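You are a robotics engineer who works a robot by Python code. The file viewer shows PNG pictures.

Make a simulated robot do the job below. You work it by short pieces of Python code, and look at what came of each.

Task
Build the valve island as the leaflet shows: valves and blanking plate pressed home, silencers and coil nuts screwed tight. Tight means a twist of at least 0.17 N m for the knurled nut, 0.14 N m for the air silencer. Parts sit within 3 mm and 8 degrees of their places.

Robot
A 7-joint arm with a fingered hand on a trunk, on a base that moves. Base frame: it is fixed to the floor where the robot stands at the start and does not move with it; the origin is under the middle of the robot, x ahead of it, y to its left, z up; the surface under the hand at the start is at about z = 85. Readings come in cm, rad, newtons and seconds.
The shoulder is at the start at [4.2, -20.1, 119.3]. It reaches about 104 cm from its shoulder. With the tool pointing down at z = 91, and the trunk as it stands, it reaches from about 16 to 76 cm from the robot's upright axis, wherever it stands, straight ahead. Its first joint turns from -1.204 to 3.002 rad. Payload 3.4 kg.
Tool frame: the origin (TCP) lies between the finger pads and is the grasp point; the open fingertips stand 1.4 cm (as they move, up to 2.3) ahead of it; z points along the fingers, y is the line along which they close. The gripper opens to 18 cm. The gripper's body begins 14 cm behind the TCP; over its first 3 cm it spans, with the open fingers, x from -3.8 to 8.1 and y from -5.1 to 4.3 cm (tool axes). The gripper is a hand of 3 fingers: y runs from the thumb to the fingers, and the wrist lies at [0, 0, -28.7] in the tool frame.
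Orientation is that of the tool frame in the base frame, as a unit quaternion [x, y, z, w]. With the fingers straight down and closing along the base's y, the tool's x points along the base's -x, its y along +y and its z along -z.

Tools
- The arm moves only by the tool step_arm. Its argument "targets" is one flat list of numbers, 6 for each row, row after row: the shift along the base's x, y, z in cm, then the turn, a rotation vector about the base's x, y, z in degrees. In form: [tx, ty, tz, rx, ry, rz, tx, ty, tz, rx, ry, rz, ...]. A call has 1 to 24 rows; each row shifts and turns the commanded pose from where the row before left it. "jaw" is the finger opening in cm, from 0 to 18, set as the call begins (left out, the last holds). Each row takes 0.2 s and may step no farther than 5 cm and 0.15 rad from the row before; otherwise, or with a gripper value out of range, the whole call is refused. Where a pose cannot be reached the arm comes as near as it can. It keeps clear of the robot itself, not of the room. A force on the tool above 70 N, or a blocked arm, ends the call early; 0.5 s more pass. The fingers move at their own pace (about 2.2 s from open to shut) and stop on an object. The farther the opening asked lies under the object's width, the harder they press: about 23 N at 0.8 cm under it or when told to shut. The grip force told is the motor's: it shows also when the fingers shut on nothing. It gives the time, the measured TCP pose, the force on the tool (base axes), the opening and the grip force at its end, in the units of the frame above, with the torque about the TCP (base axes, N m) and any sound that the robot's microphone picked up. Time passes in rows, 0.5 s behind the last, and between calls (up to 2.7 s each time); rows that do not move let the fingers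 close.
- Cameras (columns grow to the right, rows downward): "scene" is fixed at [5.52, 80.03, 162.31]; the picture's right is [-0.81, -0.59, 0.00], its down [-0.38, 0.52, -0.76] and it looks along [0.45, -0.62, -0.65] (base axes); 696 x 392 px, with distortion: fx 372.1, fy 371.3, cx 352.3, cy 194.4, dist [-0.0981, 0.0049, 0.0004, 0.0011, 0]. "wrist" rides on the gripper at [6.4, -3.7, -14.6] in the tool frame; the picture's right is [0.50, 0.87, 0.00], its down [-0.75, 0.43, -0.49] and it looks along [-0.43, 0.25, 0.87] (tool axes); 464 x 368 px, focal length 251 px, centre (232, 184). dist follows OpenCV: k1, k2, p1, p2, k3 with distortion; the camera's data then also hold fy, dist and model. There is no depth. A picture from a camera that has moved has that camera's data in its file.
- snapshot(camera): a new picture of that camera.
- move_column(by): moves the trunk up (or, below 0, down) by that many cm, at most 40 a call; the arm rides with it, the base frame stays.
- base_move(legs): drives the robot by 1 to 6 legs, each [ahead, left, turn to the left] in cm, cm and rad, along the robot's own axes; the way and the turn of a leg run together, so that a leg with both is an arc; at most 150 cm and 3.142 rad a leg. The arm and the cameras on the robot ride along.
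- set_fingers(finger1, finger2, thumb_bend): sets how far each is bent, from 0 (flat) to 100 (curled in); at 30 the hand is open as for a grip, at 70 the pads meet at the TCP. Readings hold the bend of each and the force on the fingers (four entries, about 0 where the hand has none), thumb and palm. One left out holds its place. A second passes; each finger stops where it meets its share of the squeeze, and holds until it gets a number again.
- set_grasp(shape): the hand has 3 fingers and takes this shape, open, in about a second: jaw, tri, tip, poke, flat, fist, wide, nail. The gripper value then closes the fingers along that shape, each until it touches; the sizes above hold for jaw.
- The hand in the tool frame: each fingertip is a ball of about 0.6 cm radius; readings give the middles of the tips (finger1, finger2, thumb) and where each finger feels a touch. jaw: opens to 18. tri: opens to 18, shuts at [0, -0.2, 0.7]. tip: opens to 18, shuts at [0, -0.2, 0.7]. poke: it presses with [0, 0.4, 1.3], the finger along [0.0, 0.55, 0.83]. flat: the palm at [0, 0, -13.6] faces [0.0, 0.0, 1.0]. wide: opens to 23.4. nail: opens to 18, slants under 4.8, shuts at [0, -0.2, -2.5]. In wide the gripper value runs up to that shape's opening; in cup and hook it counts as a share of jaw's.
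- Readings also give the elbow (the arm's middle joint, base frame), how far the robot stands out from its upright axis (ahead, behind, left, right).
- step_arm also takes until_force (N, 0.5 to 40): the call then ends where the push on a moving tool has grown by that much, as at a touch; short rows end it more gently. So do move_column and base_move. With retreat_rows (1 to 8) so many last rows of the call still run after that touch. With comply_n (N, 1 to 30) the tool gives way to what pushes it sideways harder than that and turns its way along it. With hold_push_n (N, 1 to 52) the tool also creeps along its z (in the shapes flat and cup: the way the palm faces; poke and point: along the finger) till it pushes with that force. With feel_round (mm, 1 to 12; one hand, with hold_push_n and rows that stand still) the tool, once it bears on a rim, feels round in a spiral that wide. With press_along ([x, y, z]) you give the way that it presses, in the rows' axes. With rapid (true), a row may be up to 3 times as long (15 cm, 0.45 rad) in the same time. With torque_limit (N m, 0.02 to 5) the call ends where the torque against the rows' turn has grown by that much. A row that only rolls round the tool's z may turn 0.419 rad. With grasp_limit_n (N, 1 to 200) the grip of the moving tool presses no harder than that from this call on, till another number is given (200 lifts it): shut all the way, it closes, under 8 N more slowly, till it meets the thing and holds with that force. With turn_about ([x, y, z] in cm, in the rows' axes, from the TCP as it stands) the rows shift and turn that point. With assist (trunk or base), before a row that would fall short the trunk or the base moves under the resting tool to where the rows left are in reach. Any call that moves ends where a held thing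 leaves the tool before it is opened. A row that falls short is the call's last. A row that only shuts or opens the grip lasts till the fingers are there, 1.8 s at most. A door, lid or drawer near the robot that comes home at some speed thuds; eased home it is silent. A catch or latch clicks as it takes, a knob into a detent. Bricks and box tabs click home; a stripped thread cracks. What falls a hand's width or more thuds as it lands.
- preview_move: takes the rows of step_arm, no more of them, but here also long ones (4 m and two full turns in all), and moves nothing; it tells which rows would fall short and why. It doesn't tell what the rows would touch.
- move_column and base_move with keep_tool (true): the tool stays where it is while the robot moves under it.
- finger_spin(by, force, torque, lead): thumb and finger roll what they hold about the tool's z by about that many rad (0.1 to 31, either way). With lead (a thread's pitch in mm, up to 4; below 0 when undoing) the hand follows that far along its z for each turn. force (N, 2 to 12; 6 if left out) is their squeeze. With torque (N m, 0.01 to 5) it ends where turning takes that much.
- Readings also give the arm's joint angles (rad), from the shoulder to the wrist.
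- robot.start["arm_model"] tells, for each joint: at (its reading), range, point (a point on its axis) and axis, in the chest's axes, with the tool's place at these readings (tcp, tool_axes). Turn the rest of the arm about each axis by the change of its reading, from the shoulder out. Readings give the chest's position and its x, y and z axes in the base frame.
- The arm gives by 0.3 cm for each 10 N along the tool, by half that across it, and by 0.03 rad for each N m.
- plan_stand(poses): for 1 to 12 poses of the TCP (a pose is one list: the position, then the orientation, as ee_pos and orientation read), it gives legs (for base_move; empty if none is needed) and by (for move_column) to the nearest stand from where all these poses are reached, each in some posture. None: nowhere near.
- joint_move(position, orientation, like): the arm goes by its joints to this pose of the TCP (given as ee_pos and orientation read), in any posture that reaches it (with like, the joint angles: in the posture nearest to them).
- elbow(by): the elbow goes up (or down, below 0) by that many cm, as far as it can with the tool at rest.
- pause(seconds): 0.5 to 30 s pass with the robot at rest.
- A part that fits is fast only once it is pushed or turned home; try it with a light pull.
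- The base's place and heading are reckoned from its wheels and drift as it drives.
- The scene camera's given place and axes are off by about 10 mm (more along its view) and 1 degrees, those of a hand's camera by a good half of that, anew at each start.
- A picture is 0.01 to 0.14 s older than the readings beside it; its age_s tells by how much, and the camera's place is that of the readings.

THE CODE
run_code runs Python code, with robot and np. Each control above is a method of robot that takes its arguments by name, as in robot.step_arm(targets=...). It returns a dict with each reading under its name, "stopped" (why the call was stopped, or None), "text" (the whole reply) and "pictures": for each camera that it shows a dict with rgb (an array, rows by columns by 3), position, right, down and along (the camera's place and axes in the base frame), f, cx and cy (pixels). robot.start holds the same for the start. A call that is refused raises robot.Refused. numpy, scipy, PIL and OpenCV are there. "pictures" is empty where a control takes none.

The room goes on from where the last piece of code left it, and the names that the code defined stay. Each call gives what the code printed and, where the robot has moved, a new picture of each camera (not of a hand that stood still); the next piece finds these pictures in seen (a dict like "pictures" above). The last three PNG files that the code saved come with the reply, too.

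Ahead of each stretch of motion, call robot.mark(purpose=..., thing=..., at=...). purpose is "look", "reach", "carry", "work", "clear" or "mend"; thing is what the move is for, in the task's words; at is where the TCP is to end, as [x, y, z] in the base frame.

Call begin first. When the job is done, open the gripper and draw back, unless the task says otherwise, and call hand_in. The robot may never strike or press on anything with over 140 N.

Request:
begin()

```text
The code runs in /workdir/runs/start0.
time: 0.0
ee_pos: [49.8, -22.07, 126.44]
orientation: [-0.001, 1.0, 0.001, -0.001]
wrist_force: [0.0, -0.2, -0.8]
moment: [-0.03, -0.01, 0.03]
finger_gap: 17.98
grasp_force: 0.0
shape: jaw
bend: [30.0, 30.0, 30.0]
finger forces: [0.1, 0.0, 0.0, 0.1, 0.0, 0.0]
fingertips: [[8.32, 4.77, 0.76], [-8.36, 4.85, 0.68], [-0.12, -9.55, 0.7]]
joint angles: [2.939, -0.415, 2.445, 1.637, 0.49, 1.552, 0.913]
elbow: [16.47, -6.45, 153.45]
trunk travel left (down, up): [-30.0, 24.2]
robot x, y, heading: [0.29, 0.3, -0.0]
stands out: [59.0, 27.4, 27.0, 32.5]
chest position: [2.51, -0.27, 119.44]
chest axes: [[0.9972, 0.0002, -0.0745], [0.0, 1.0, 0.0022], [0.0745, -0.0022, 0.9972]]
at 0 s; pictures: scene, wrist
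```

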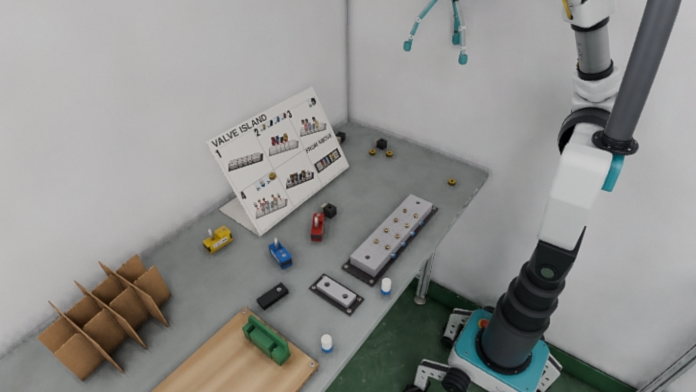

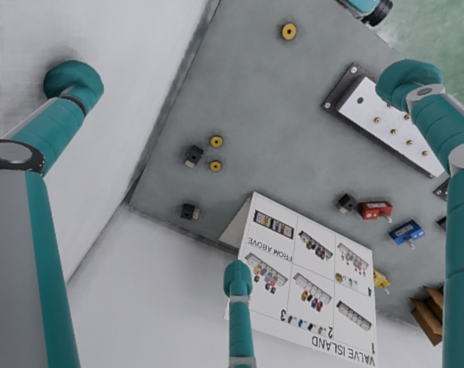

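```python
from PIL import Image
import cv2, json
s=robot.start
print(s.keys())
print(s['arm_model'])
for k,p in s['pictures'].items():
    print(k,{a:(b if a!='rgb' else b.shape) for a,b in p.items()})
def save(img,name,box=None,sc=3):
    im=Image.fromarray(img)
    if box: im=im.crop(box)
    im=im.resize((int(im.width*sc),int(im.height*sc)),Image.LANCZOS); im.save(name)
save(s['pictures']['scene']['rgb'],'a.png',(190,70,370,250),6)
save(s['pictures']['scene']['rgb'],'b.png',(190,110,500,392),4)
save(np.rot90(s['pictures']['wrist']['rgb'],2).copy(),'c.png',None,3)
```

```text
dict_keys(['stopped', 'text', 'time', 'ee_pos', 'orientation', 'wrist_force', 'moment', 'finger_gap', 'grasp_force', 'shape', 'bend', 'finger forces', 'fingertips', 'joint angles', 'elbow', 'trunk travel left (down, up)', 'robot x, y, heading', 'stands out', 'chest position', 'chest axes', 'pictures', 'arm_model'])
{'at': [2.93879, -0.41486, 2.4459, 1.63764, 0.49026, 1.55107, 0.91246], 'range': [[-1.15192, 2.96706], [-0.40143, 2.56563], [-2.56563, 2.56563], [0.03491, 2.51327], [-2.86234, 2.86234], [-2.00713, 2.00713], [-3.00197, 3.00197]], 'point': [[1.69, -12.34, 0.07], [1.69, -19.83, 0.09], [3.79, -15.15, 10.43], [11.28, -6.13, 34.89], [21.0, -11.91, 38.26], [44.13, -21.45, 39.56], [44.54, -21.47, 34.07]], 'axis': [[-0.0002, -1.0, 0.0022], [0.98, -0.0006, -0.1989], [0.182, 0.4051, 0.896], [0.5668, 0.7014, -0.4323], [0.7896, -0.6122, 0.0419], [0.6108, 0.7907, 0.0428], [0.0749, -0.0039, -0.9972]], 'slides': [False, False, False, False, False, False, False], 'tcp': [46.28, -21.56, 10.91], 'tool_axes': [[-0.9972, 0.0005, -0.0749], [0.0008, 1.0, -0.0038], [0.0749, -0.0039, -0.9972]]}
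scene {'position': array([  5.52,  80.03, 162.31]), 'right': array([-0.8073, -0.5902,  0.    ]), 'down': array([-0.3811,  0.5212, -0.7636]), 'along': array([ 0.4507, -0.6165, -0.6457]), 'f': 372.1, 'cx': 352.3, 'cy': 194.4, 'fy': 371.3, 'dist': array([-0.0981,  0.0049,  0.0004,  0.0011,  0.    ]), 'model': 'radial', 'age_s': 0.039, 'rgb': (392, 696, 3)}
wrist {'position': array([ 43.53, -25.75, 140.99]), 'right': array([-0.5009,  0.8656,  0.0021]), 'down': array([0.7541, 0.4352, 0.4918]), 'along': array([ 0.4248,  0.2479, -0.8707]), 'f': 250.6, 'cx': 232.0, 'cy': 184.0, 'age_s': 0.026, 'rgb': (368, 464, 3)}
at 0 s; pictures: a.png, b.png, c.png
```

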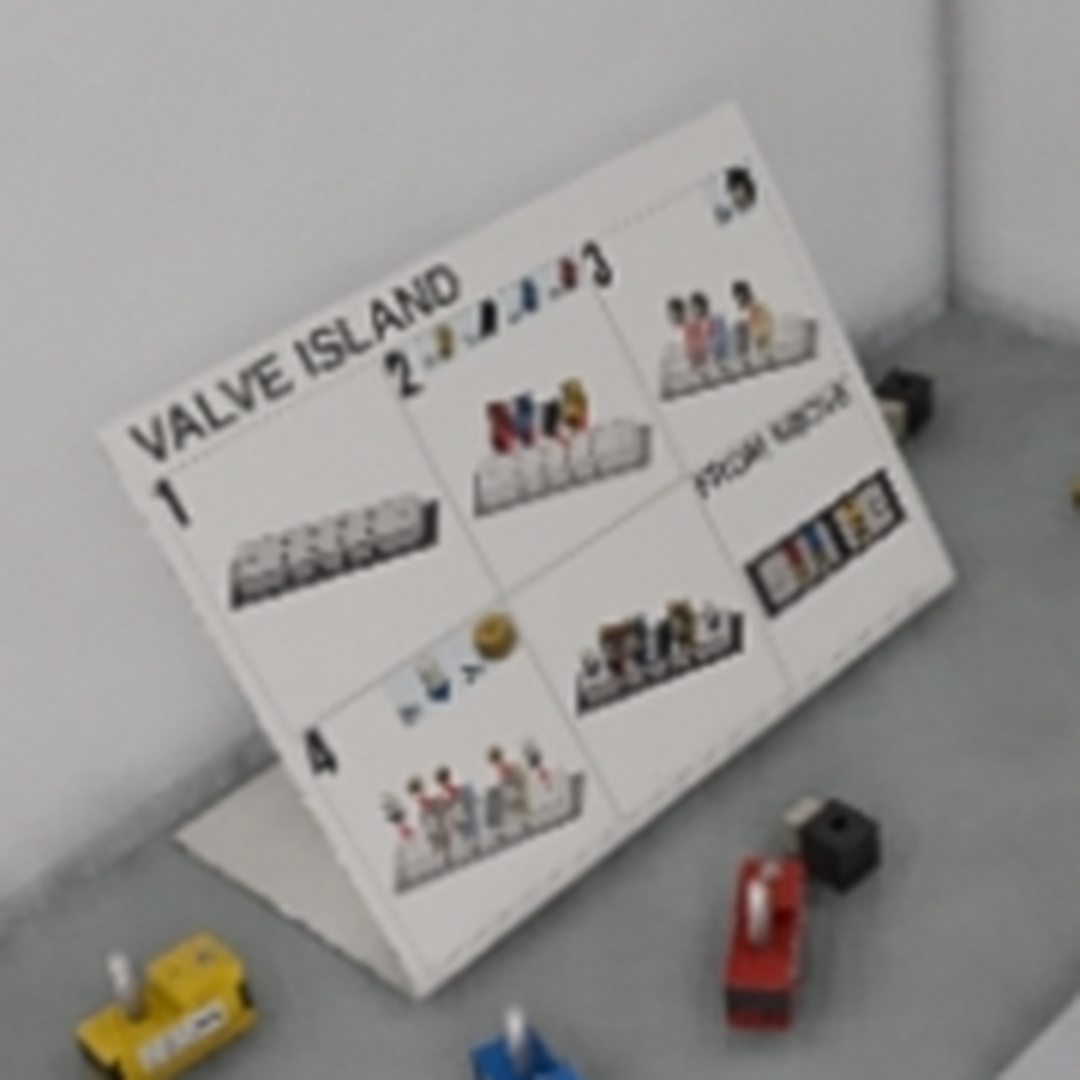

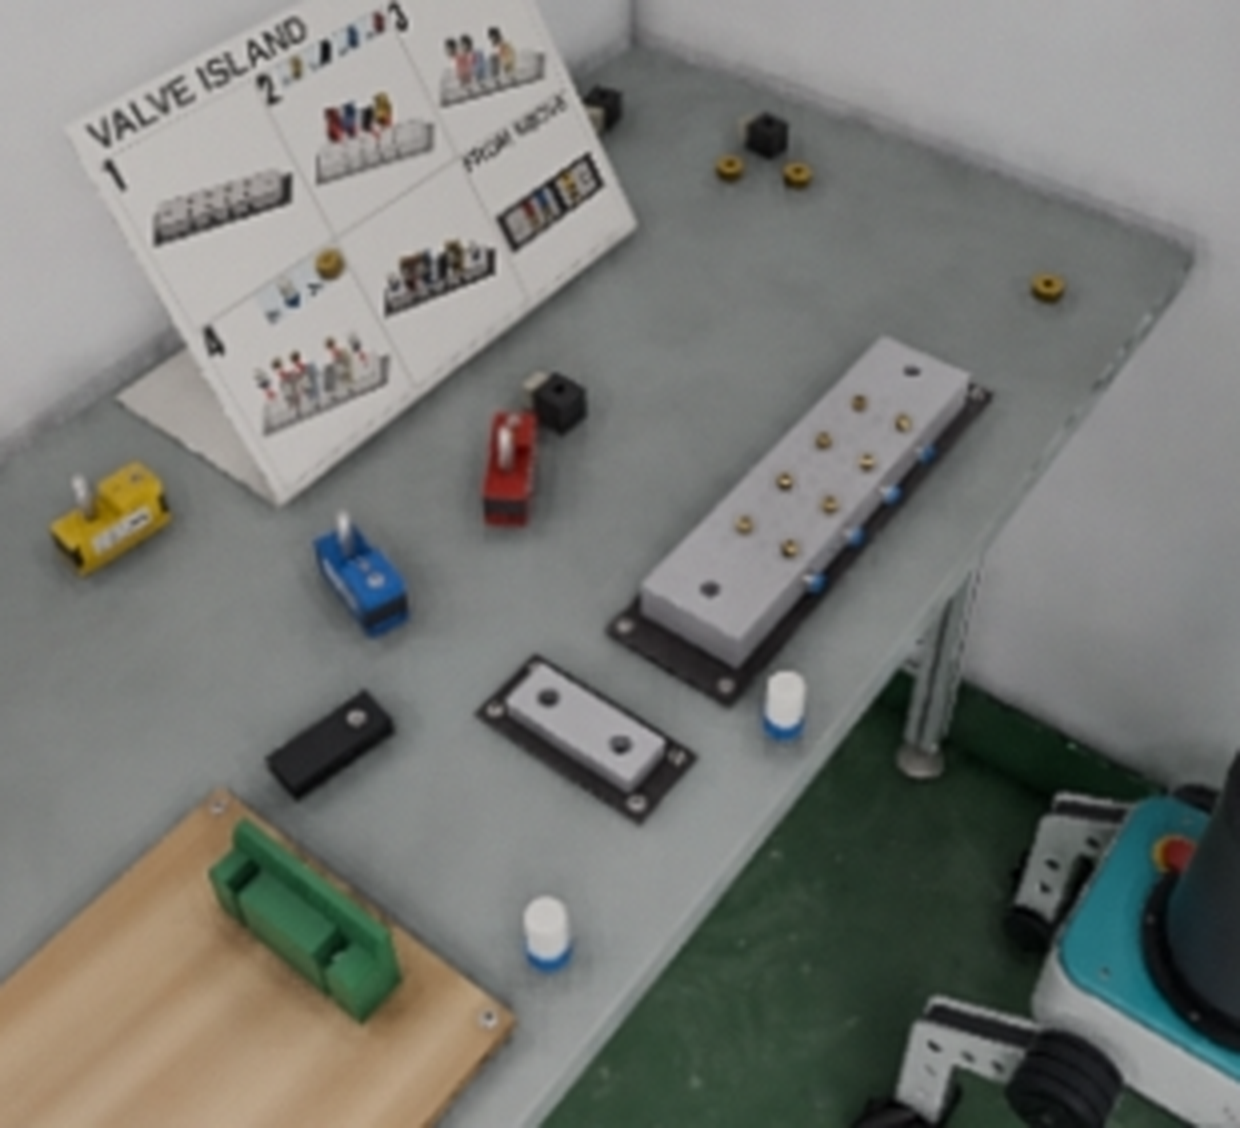

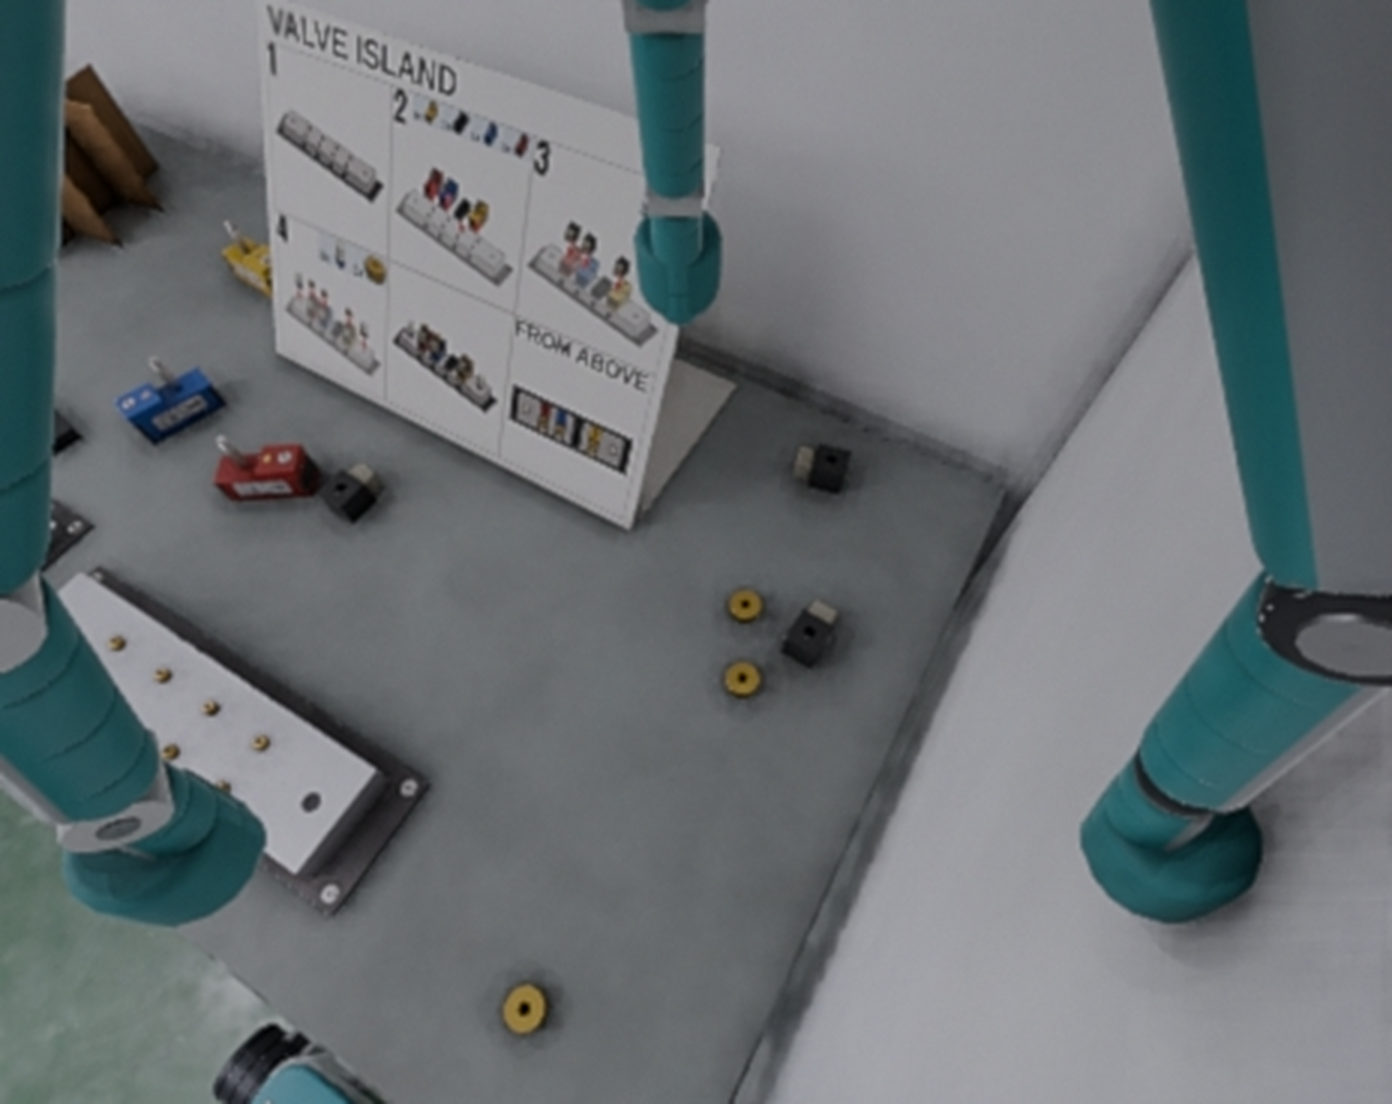

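```python
from scipy.spatial.transform import Rotation as R
np.set_printoptions(precision=3,suppress=True,linewidth=160)
def ray(p,u,v):
    if 'dist' in p and p.get('dist') is not None:
        K=np.array([[p['f'],0,p['cx']],[0,p.get('fy',p['f']),p['cy']],[0,0,1]])
        x,y=cv2.undistortPoints(np.array([[[u,v]]],float),K,np.array(p['dist'],float))[0,0]
    else:
        x,y=(u-p['cx'])/p['f'],(v-p['cy'])/p['f']
    d=np.array(p['right'])*x+np.array(p['down'])*y+np.array(p['along'])
    return np.array(p['position'],float),d/np.linalg.norm(d)
def onz(p,u,v,z):
    o,d=ray(p,u,v); return o+d*(z-o[2])/d[2]
def proj(p,X):
    X=np.atleast_2d(np.array(X,float))-np.array(p['position'])
    c=np.stack([X@np.array(p['right']),X@np.array(p['down']),X@np.array(p['along'])],1)
    x,y=c[:,0]/c[:,2],c[:,1]/c[:,2]
    if p.get('dist') is not None:
        k1,k2,p1,p2,k3=p['dist']; r2=x*x+y*y; g=1+k1*r2+k2*r2*r2+k3*r2**3
        x,y=x*g+2*p1*x*y+p2*(r2+2*x*x), y*g+p1*(r2+2*y*y)+2*p2*x*y
    return np.stack([p['f']*x+p['cx'],p.get('fy',p['f'])*y+p['cy']],1)
def tri(*obs):
    A=np.zeros((3,3));b=np.zeros(3);rs=[]
    for p,u,v in obs:
        o,d=ray(p,u,v);M=np.eye(3)-np.outer(d,d);A+=M;b+=M@o;rs.append((o,M))
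    X=np.linalg.solve(A,b)
    return X,[round(float(np.linalg.norm(M@(X-o))),2) for o,M in rs]
def avg(cam,n=6):
    L=[robot.snapshot(camera=cam) for i in range(n)]
    ps=[l['pictures'][cam] for l in L]
    p=dict(ps[-1]); p['rgb']=np.clip(np.mean([q['rgb'].astype(float) for q in ps],0)+.5,0,255).astype(np.uint8)
    return p
S0=avg('scene',8);W0=avg('wrist',8)
print(W0['position'],W0['along'])
sc=lambda x,y:(190+x/4-.5,110+y/4-.5)
wr=lambda x,y:(463-(x/3-.5),367-(y/3-.5))
pairs={'nutA':((1047,285),(524,1008)),'nutB':((729,166),(745,604)),'nutC':((797,173),(742,678)),'coil1':((560,387),(341,487)),'coil2':((768,123),(810,632)),'hole_R':((911,371),(311,802)),'screwR':((977,392),(331,892)),'spigot':((859,402),(261,742)),'leafletBL':((281,503),(277,354)),'leafletBR':((637,228),(631,529)),'leafTR':((190*0+(730/6)*4,(70+100/6-110)*4),(719,148)),'redstem':((505,428),(222,440)),'bluestem':((344,516),(155,360)),'corner':((633,45),(1008,488))}
for k,(a,b) in pairs.items(): print(k,*tri((S0,*sc(*a)),(W0,*wr(*b))))
for k,a in {'silA':(784,730),'silB':(548,960),'blank':(330,745),'yellow':(112,540),'holeL':(710,589),'edge1':(530,1128),'edge2':(1195,255),'small':(585,720),'green':(300,930)}.items(): print(k,onz(S0,*sc(*a),85))
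save(S0['rgb'],'a.png',(200,80,360,240),7)
save(np.rot90(W0['rgb'],2).copy(),'c.png',(75,0,250,185),6)
```

```text
[ 43.53 -25.75 140.99] [ 0.425  0.248 -0.871]
nutA [ 36.369 -17.467  86.378] [0.28, 0.28]
nutB [ 67.456 -16.328  86.72 ] [0.3, 0.3]
nutC [ 61.881 -19.054  86.683] [0.34, 0.34]
coil1 [59.407 17.962 88.551] [0.14, 0.14]
coil2 [ 66.972 -21.995  88.674] [0.31, 0.31]
hole_R [39.143  1.533 88.956] [0.23, 0.23]
screwR [35.223 -2.312 86.104] [0.29, 0.29]
spigot [40.396  7.183 89.346] [0.24, 0.24]
leafletBL [69.273 37.056 85.854] [0.16, 0.16]
leafletBR [69.144 -4.449 85.955] [0.32, 0.32]
leafTR [ 83.711  -4.203 112.018] [0.07, 0.07]
redstem [56.999 26.566 92.243] [0.04, 0.04]
bluestem [60.363 38.769 91.885] [0.08, 0.08]
corner [ 89.338 -30.897  85.733] [0.4, 0.4]
silA [30.807 31.566 85.   ]
silB [33.069 51.902 85.   ]
blank [52.617 49.038 85.   ]
yellow [77.206 46.26  85.   ]
holeL [40.925 24.902 85.   ]
edge1 [28.086 59.537 85.   ]
edge2 [ 27.885 -31.126  85.   ]
small [41.182 38.22  85.   ]
green [45.212 58.826 85.   ]
at 0 s; pictures: a.png, c.png
```

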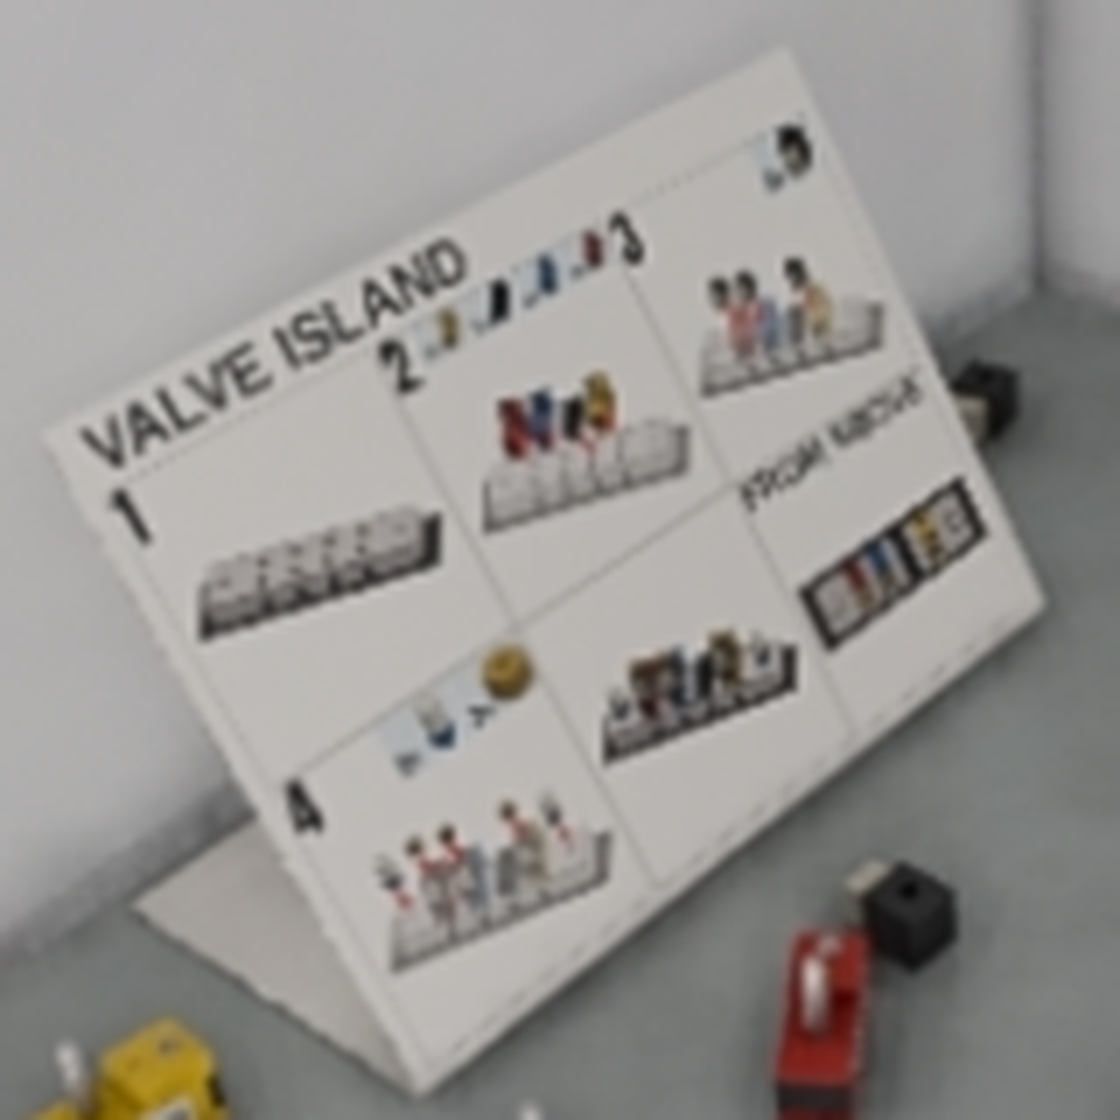

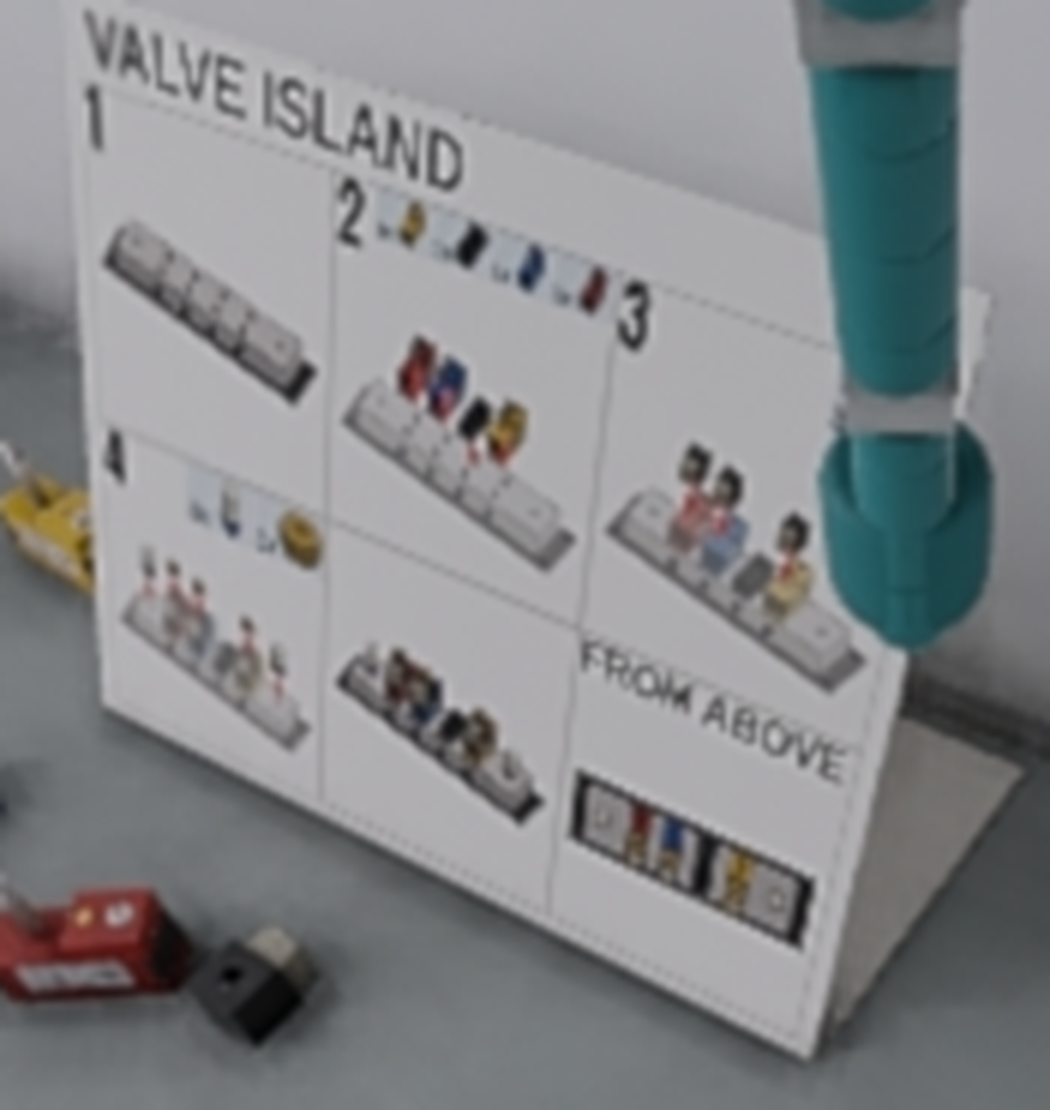

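```python
Q0=R.from_quat([0,1,0,0])
def ori(yaw,tilt=None):
    r=R.from_euler('z',yaw,degrees=True)*Q0
    if tilt is not None: r=R.from_rotvec(np.radians(tilt))*r
    return r
def pose(p,yaw): return list(map(float,p))+list(map(float,ori(yaw).as_quat()))
def ortho(p,x0,x1,y0,y1,z,ppc=20):
    # picture from above: up = +x, left = +y
    xs=np.arange(x1,x0,-1/ppc);ys=np.arange(y1,y0,-1/ppc)
    X,Y=np.meshgrid(xs,ys,indexing='ij')
    uv=proj(p,np.stack([X.ravel(),Y.ravel(),np.full(X.size,z)],1)).reshape(*X.shape,2).astype(np.float32)
    return cv2.remap(p['rgb'],uv[...,0],uv[...,1],cv2.INTER_CUBIC)
def grid(im,x0,x1,y0,y1,ppc,st=5):
    im=im.copy()
    for x in np.arange(np.ceil(x0/st)*st,x1,st):
        r=int(round((x1-x)*ppc)); ov=im.copy(); cv2.line(ov,(0,r),(im.shape[1],r),(0,255,255),1); im=cv2.addWeighted(ov,.35,im,.65,0); cv2.putText(im,'%g'%x,(2,r-2),0,.45,(255,255,0),1)
    for y in np.arange(np.ceil(y0/st)*st,y1,st):
        c=int(round((y1-y)*ppc)); ov=im.copy(); cv2.line(ov,(c,0),(c,im.shape[0]),(0,255,255),1); im=cv2.addWeighted(ov,.35,im,.65,0); cv2.putText(im,'%g'%y,(c+2,12),0,.45,(255,255,0),1)
    return im
Image.fromarray(grid(ortho(S0,24,92,-34,66,88.5,14),24,92,-34,66,14)).save('a.png')
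Image.fromarray(grid(ortho(W0,24,92,-34,66,88.5,14),24,92,-34,66,14)).save('b.png')
P1=[pose((75,47,88),-80),pose((52,50,86),-90),pose((60,39,88),20),pose((57,25,88),-60),pose((38,7,92),0),pose((38,20,92),0),pose((38,16,92),180)]
P2=[pose((78,-15,87),0),pose((67,-22,87),0),pose((36,-17,86),0),pose((33,52,88),0),pose((37,7,98),0),pose((37,20,98),0),pose((39,1,92),0)]
for P in (P1,P2,P1[:5]+P2):
    r=robot.plan_stand(poses=P); print(r.get('text') if r else r)
```

```text
legs: [[7.5, 45.0, 0.0]]
by: -20.0
legs: [[7.5, 15.0, 0.0], [0.0, 0.0, 0.262]]
by: 0.0
legs: [[7.5, 30.0, 0.0]]
by: -20.0
at 0 s; pictures: scene, wrist, a.png, b.png
```

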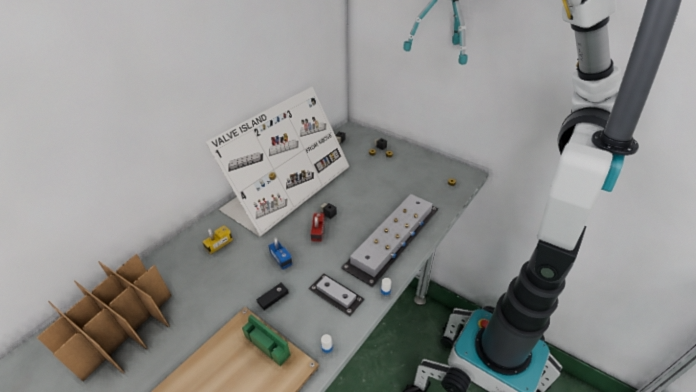

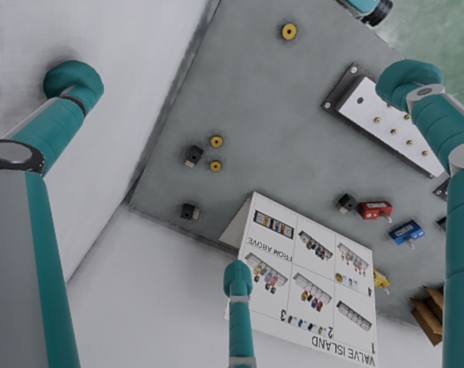

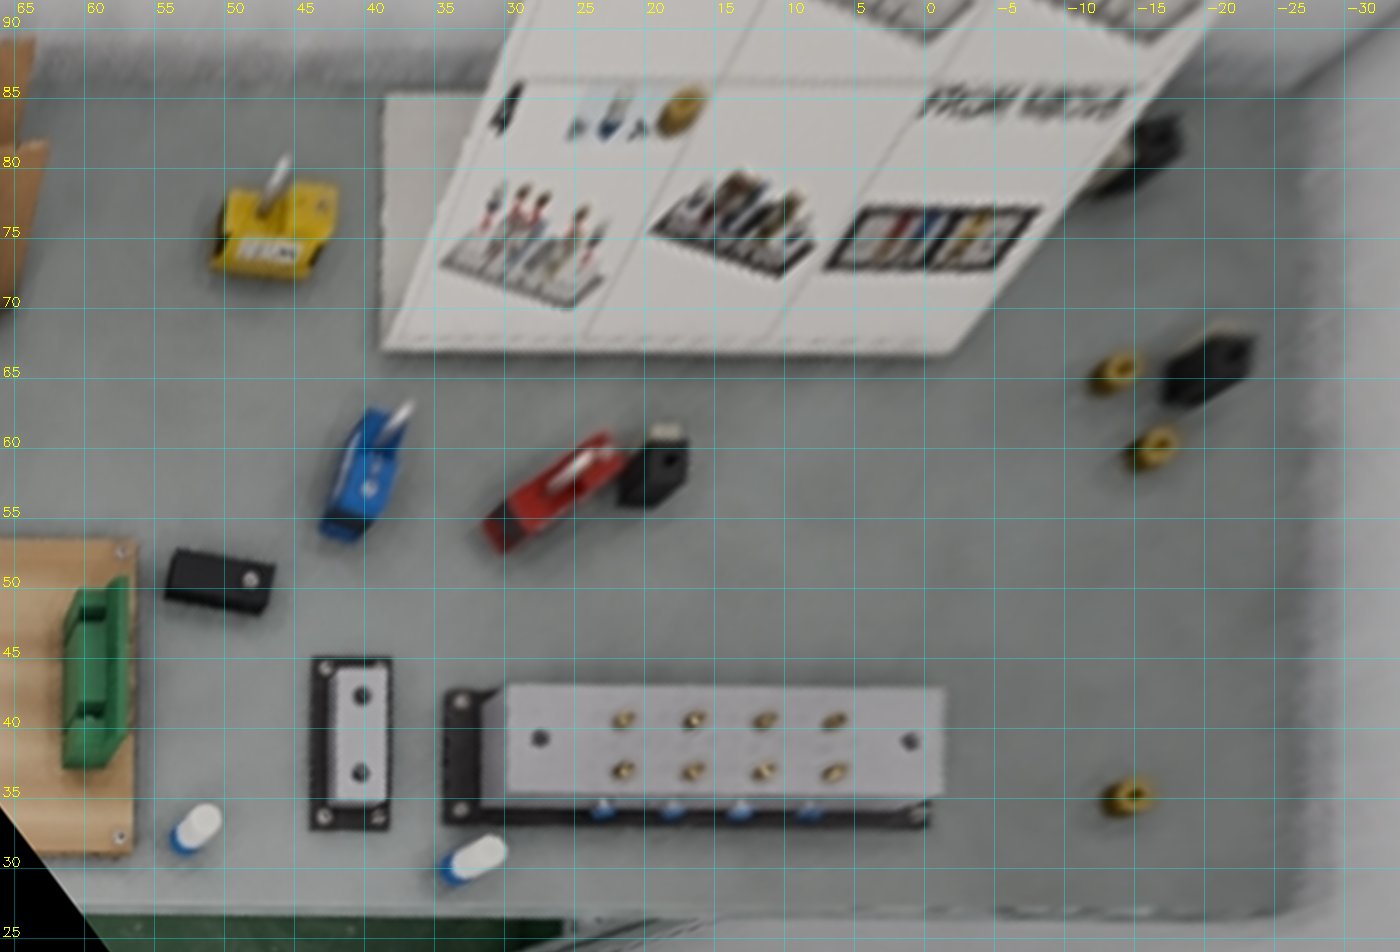

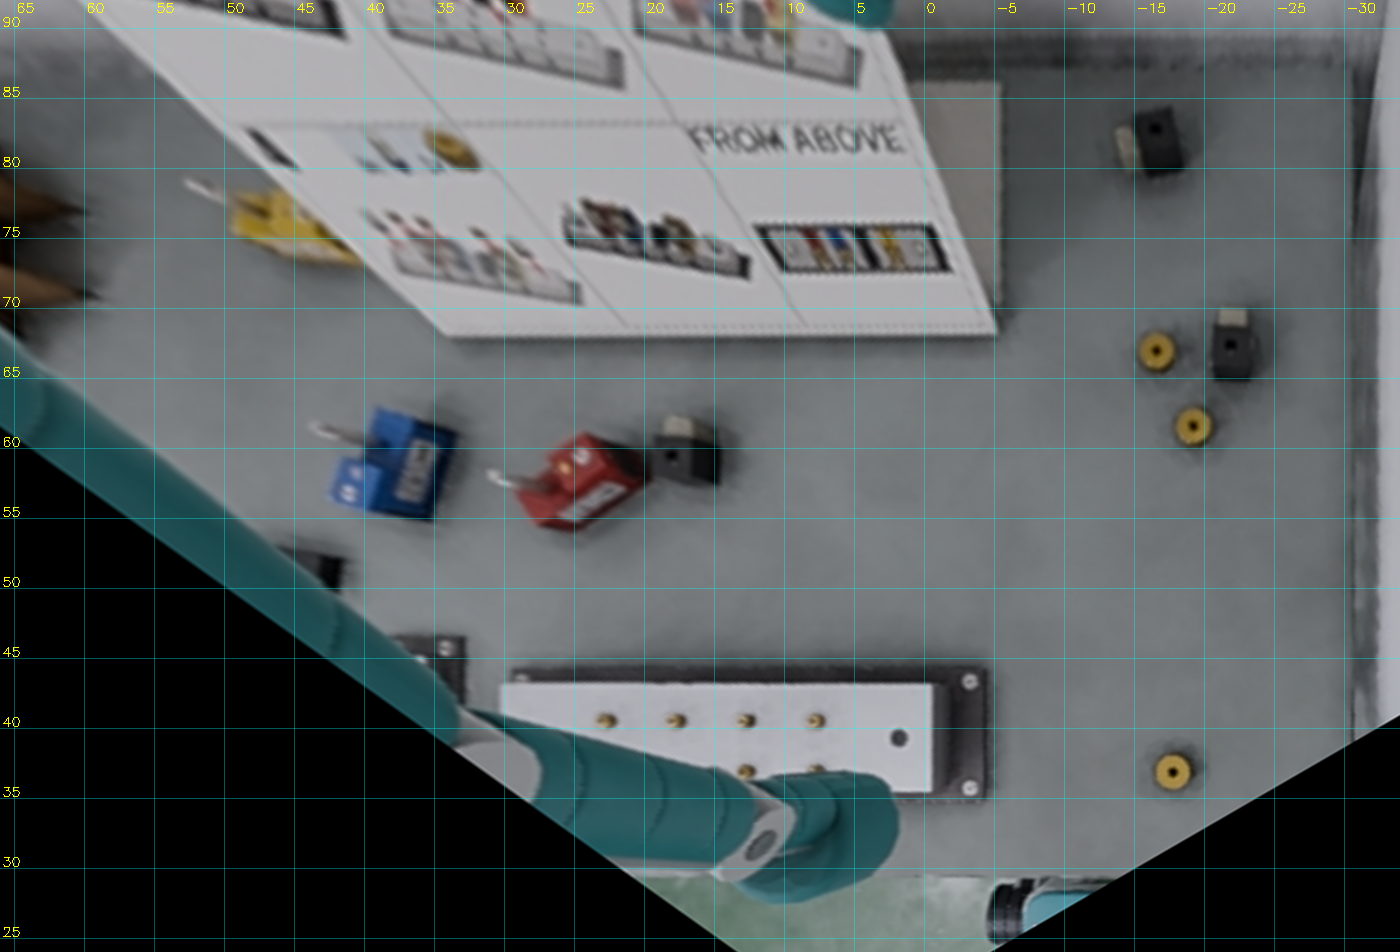

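```python
LOG=[]
def show(r,keys=('stopped','time','ee_pos','wrist_force','moment','finger_gap','grasp_force','finger forces','fingertips','joint angles','elbow')):
    global last
    last=r
    o=R.from_quat(r['orientation'])*Q0.inv()
    print({k:r.get(k) for k in keys if k in r},'yaw/tilt',o.as_euler('zyx',degrees=True).round(2))
    for k in r:
        if k not in robot.start and k not in ('pictures',): print('  ',k,':',r[k])
robot.mark(purpose='reach',thing='red valve',at=[54.8,20,126.4])
r=robot.base_move(legs=[[5,42,0]])
print(r['text']); last=r
W1=avg('wrist',6); W1['tcp']=(last['ee_pos'],last['orientation'])
save(np.rot90(W1['rgb'],2).copy(),'c.png',None,3)
```

```text
time: 2.8
ee_pos: [54.79, 19.65, 126.61]
orientation: [-0.001, 1.0, 0.001, -0.001]
wrist_force: [0.3, 0.3, -0.3]
moment: [-0.02, 0.05, 0.01]
finger_gap: 17.98
grasp_force: 0.0
shape: jaw
bend: [30.0, 30.0, 30.0]
finger forces: [0.0, 0.0, 0.0, 0.1, 0.0, 0.0]
fingertips: [[8.32, 4.77, 0.76], [-8.36, 4.85, 0.68], [-0.12, -9.55, 0.7]]
joint angles: [2.937, -0.412, 2.443, 1.637, 0.489, 1.552, 0.911]
elbow: [21.54, 35.32, 153.3]
trunk travel left (down, up): [-30.0, 24.2]
robot x, y, heading: [5.1, 42.19, 0.005]
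stands out: [59.0, 27.7, 27.1, 32.7]
chest position: [7.53, 41.6, 119.36]
chest axes: [[0.9972, 0.0025, -0.0745], [-0.0024, 1.0, 0.0024], [0.0745, -0.0022, 0.9972]]
at 3 s; pictures: scene, wrist, c.png
```

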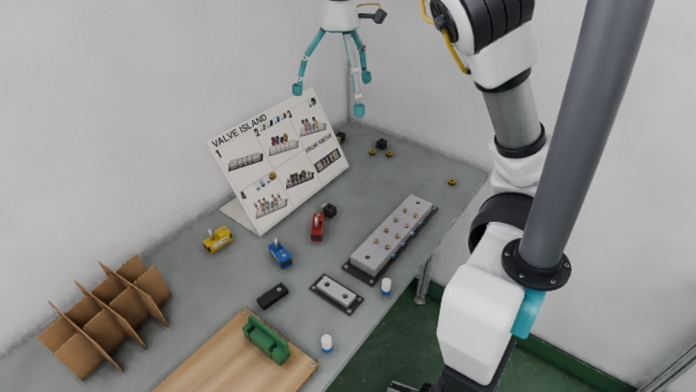

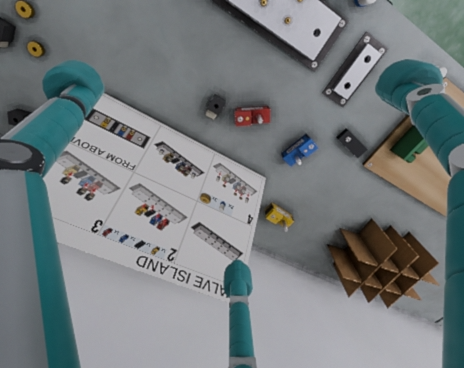

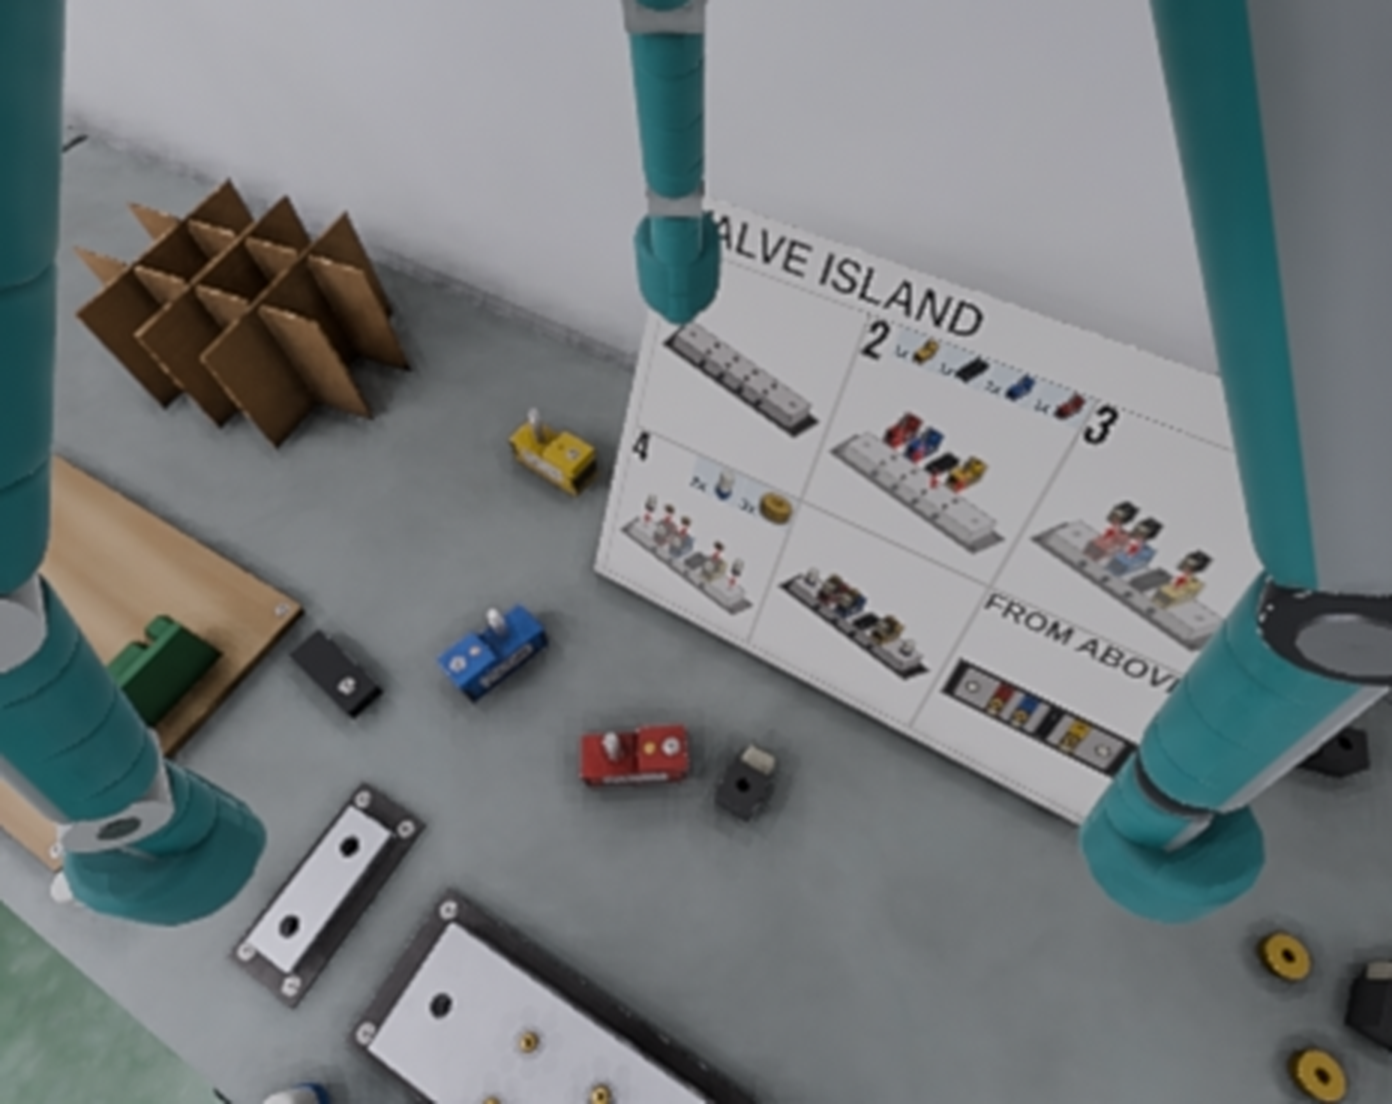

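```python
from scipy.interpolate import PchipInterpolator
from scipy.spatial.transform import Slerp
def cur(): return np.array(last['ee_pos'],float),R.from_quat(last['orientation'])
def plan(wps,vmax=4.0,wmax=0.14,start=None,ease=True):
    p0,r0=start if start is not None else cur()
    P=[p0]+[np.array(w[0],float) for w in wps]; Rs=[r0]
    for w in wps: Rs.append(Rs[-1] if w[1] is None else (ori(w[1]) if np.isscalar(w[1]) else w[1]))
    seg=[max(np.linalg.norm(P[i+1]-P[i])/vmax,(Rs[i+1]*Rs[i].inv()).magnitude()/wmax,1e-3) for i in range(len(P)-1)]
    t=np.r_[0,np.cumsum(seg)]
    f=PchipInterpolator(t,np.array(P)) if len(P)>2 else (lambda s: P[0]+np.outer(s/t[-1],P[1]-P[0]))
    sl=Slerp(t,R.concatenate(Rs))
    ts=np.linspace(0,t[-1],600); pp=f(ts); rr=sl(np.clip(ts,0,t[-1]))
    c=np.r_[0,np.cumsum(np.maximum(np.linalg.norm(np.diff(pp,axis=0),axis=1)/vmax,(rr[1:]*rr[:-1].inv()).magnitude()/wmax))]
    L=c[-1]
    if ease and L>1.5:
        n=int(np.ceil(L+1.0)); w=np.ones(n); w[0]=w[-1]=.5
    else:
        n=max(1,int(np.ceil(L))); w=np.ones(n)
    u=np.clip(np.interp(np.r_[0,np.cumsum(w)]/w.sum()*L,c,ts),0,t[-1])
    pp=f(u); rr=sl(u)
    return np.hstack([np.diff(pp,axis=0),np.degrees((rr[1:]*rr[:-1].inv()).as_rotvec())])
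def flat(rows): return [round(float(x),4) for x in np.asarray(rows).ravel()]
def prev(wps,**k):
    rows=plan(wps,**k); print(len(rows),'rows'); print(robot.preview_move(targets=flat(rows[:24]))['text'])
def go(wps,jaw=None,vmax=4.0,wmax=0.14,quiet=False,**kw):
    global last
    rows=plan(wps,vmax,wmax)
    for i in range(0,len(rows),24):
        a=dict(kw); 
        if jaw is not None and i==0: a['jaw']=jaw
        r=robot.step_arm(targets=flat(rows[i:i+24]),**a); last=r
        if r['stopped']: break
    if not quiet: show(r)
    return r
PICS={}
def look(name,n=5):
    p=avg('wrist',n); p['tcp']=cur(); p['tips']=last['fingertips']; PICS[name]=p; return p
W0['tcp']=(np.array(s['ee_pos']),R.from_quat(s['orientation'])); W1['tcp']=cur(); PICS['W0']=W0; PICS['W1']=W1
wp=[((62,10,101),ori(-30,[0,-13,0]))]
prev(wp)
```

```text
9 rows
every row is in reach
fingertips at the last pose, as now bent (base frame): [[57.5, 18.7, 99.3], [71.5, 10.4, 102.5], [57.4, 2.0, 99.3]]
at 3 s; pictures: scene, wrist
```

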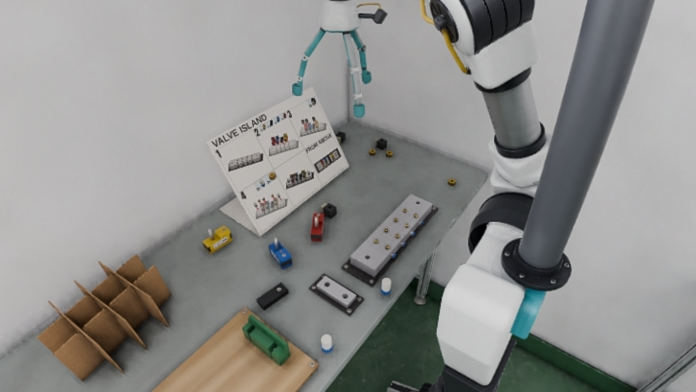

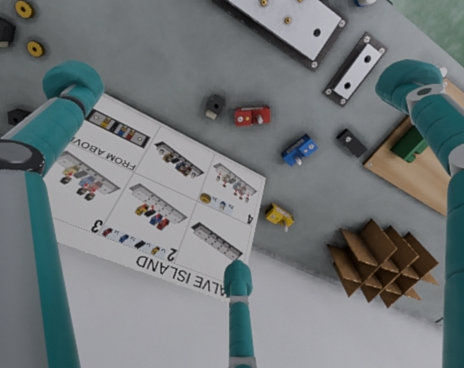

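```python
robot.mark(purpose='look',thing='leaflet',at=[62.5,10,100.5])
r=go([((62.5,10,100.5),ori(-30,[0,-13,0]))])
p=look('leaf',10)
im=np.rot90(p['rgb'],2).copy()
save(im,'a.png',None,3)
```

```text
{'stopped': None, 'time': 5.8, 'ee_pos': [62.6, 10.42, 100.49], 'wrist_force': [-0.4, -0.2, -0.5], 'moment': [0.02, 0.01, 0.04], 'finger_gap': 17.98, 'grasp_force': 0.0, 'finger forces': [0.0, 0.1, 0.1, 0.1, 0.0, 0.1], 'fingertips': [[8.32, 4.77, 0.76], [-8.36, 4.85, 0.68], [-0.12, -9.55, 0.7]], 'joint angles': [2.639, -0.255, 2.532, 2.066, 0.991, 0.719, 0.937], 'elbow': [32.05, 29.63, 149.55]} yaw/tilt [-29.97 -12.73   0.04]
   joints allow a turn about the tool's z of : [2.094, -3.84]
at 6 s; pictures: scene, wrist, a.png
```

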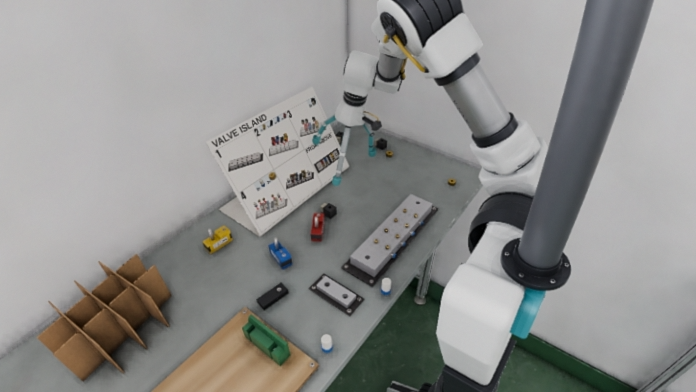

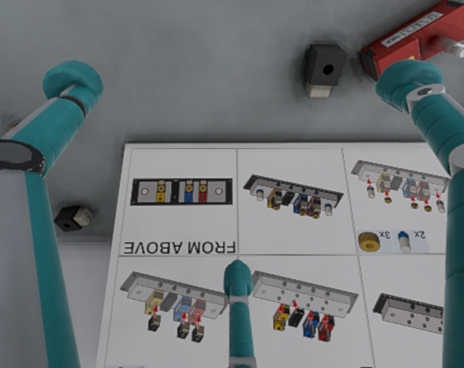

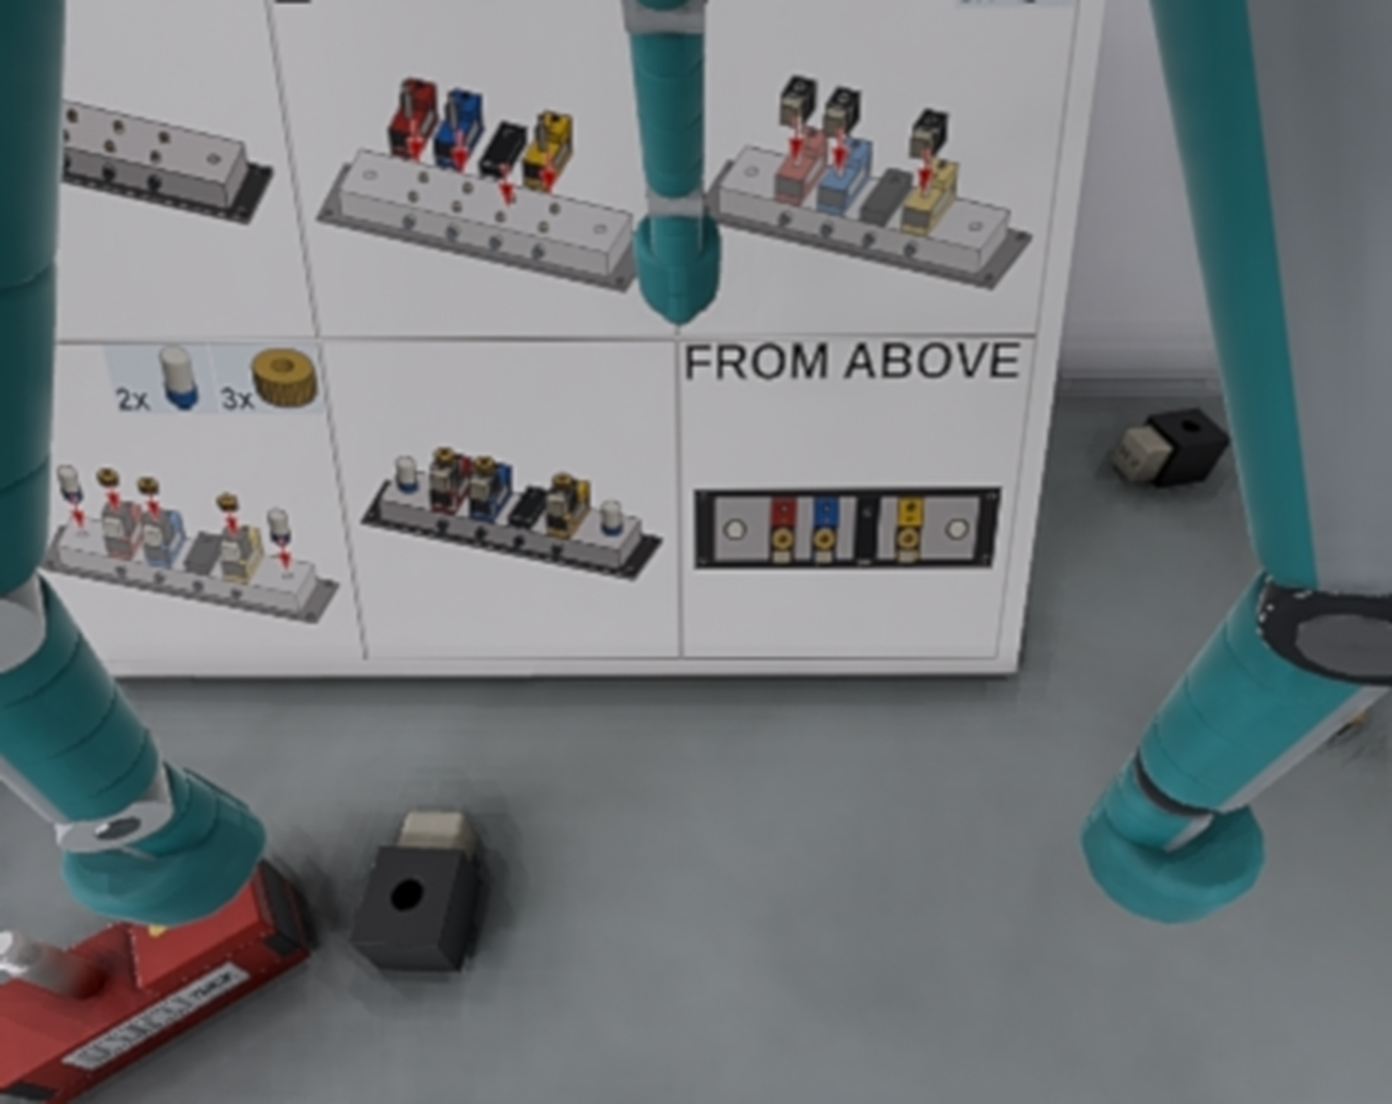

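```python
save(im,'a.png',(225,150,340,200),12)
save(im,'b.png',(100,15,350,105),6)
save(im,'c.png',(10,110,230,215),7)
```

```text
at 6 s; pictures: a.png, b.png, c.png
```

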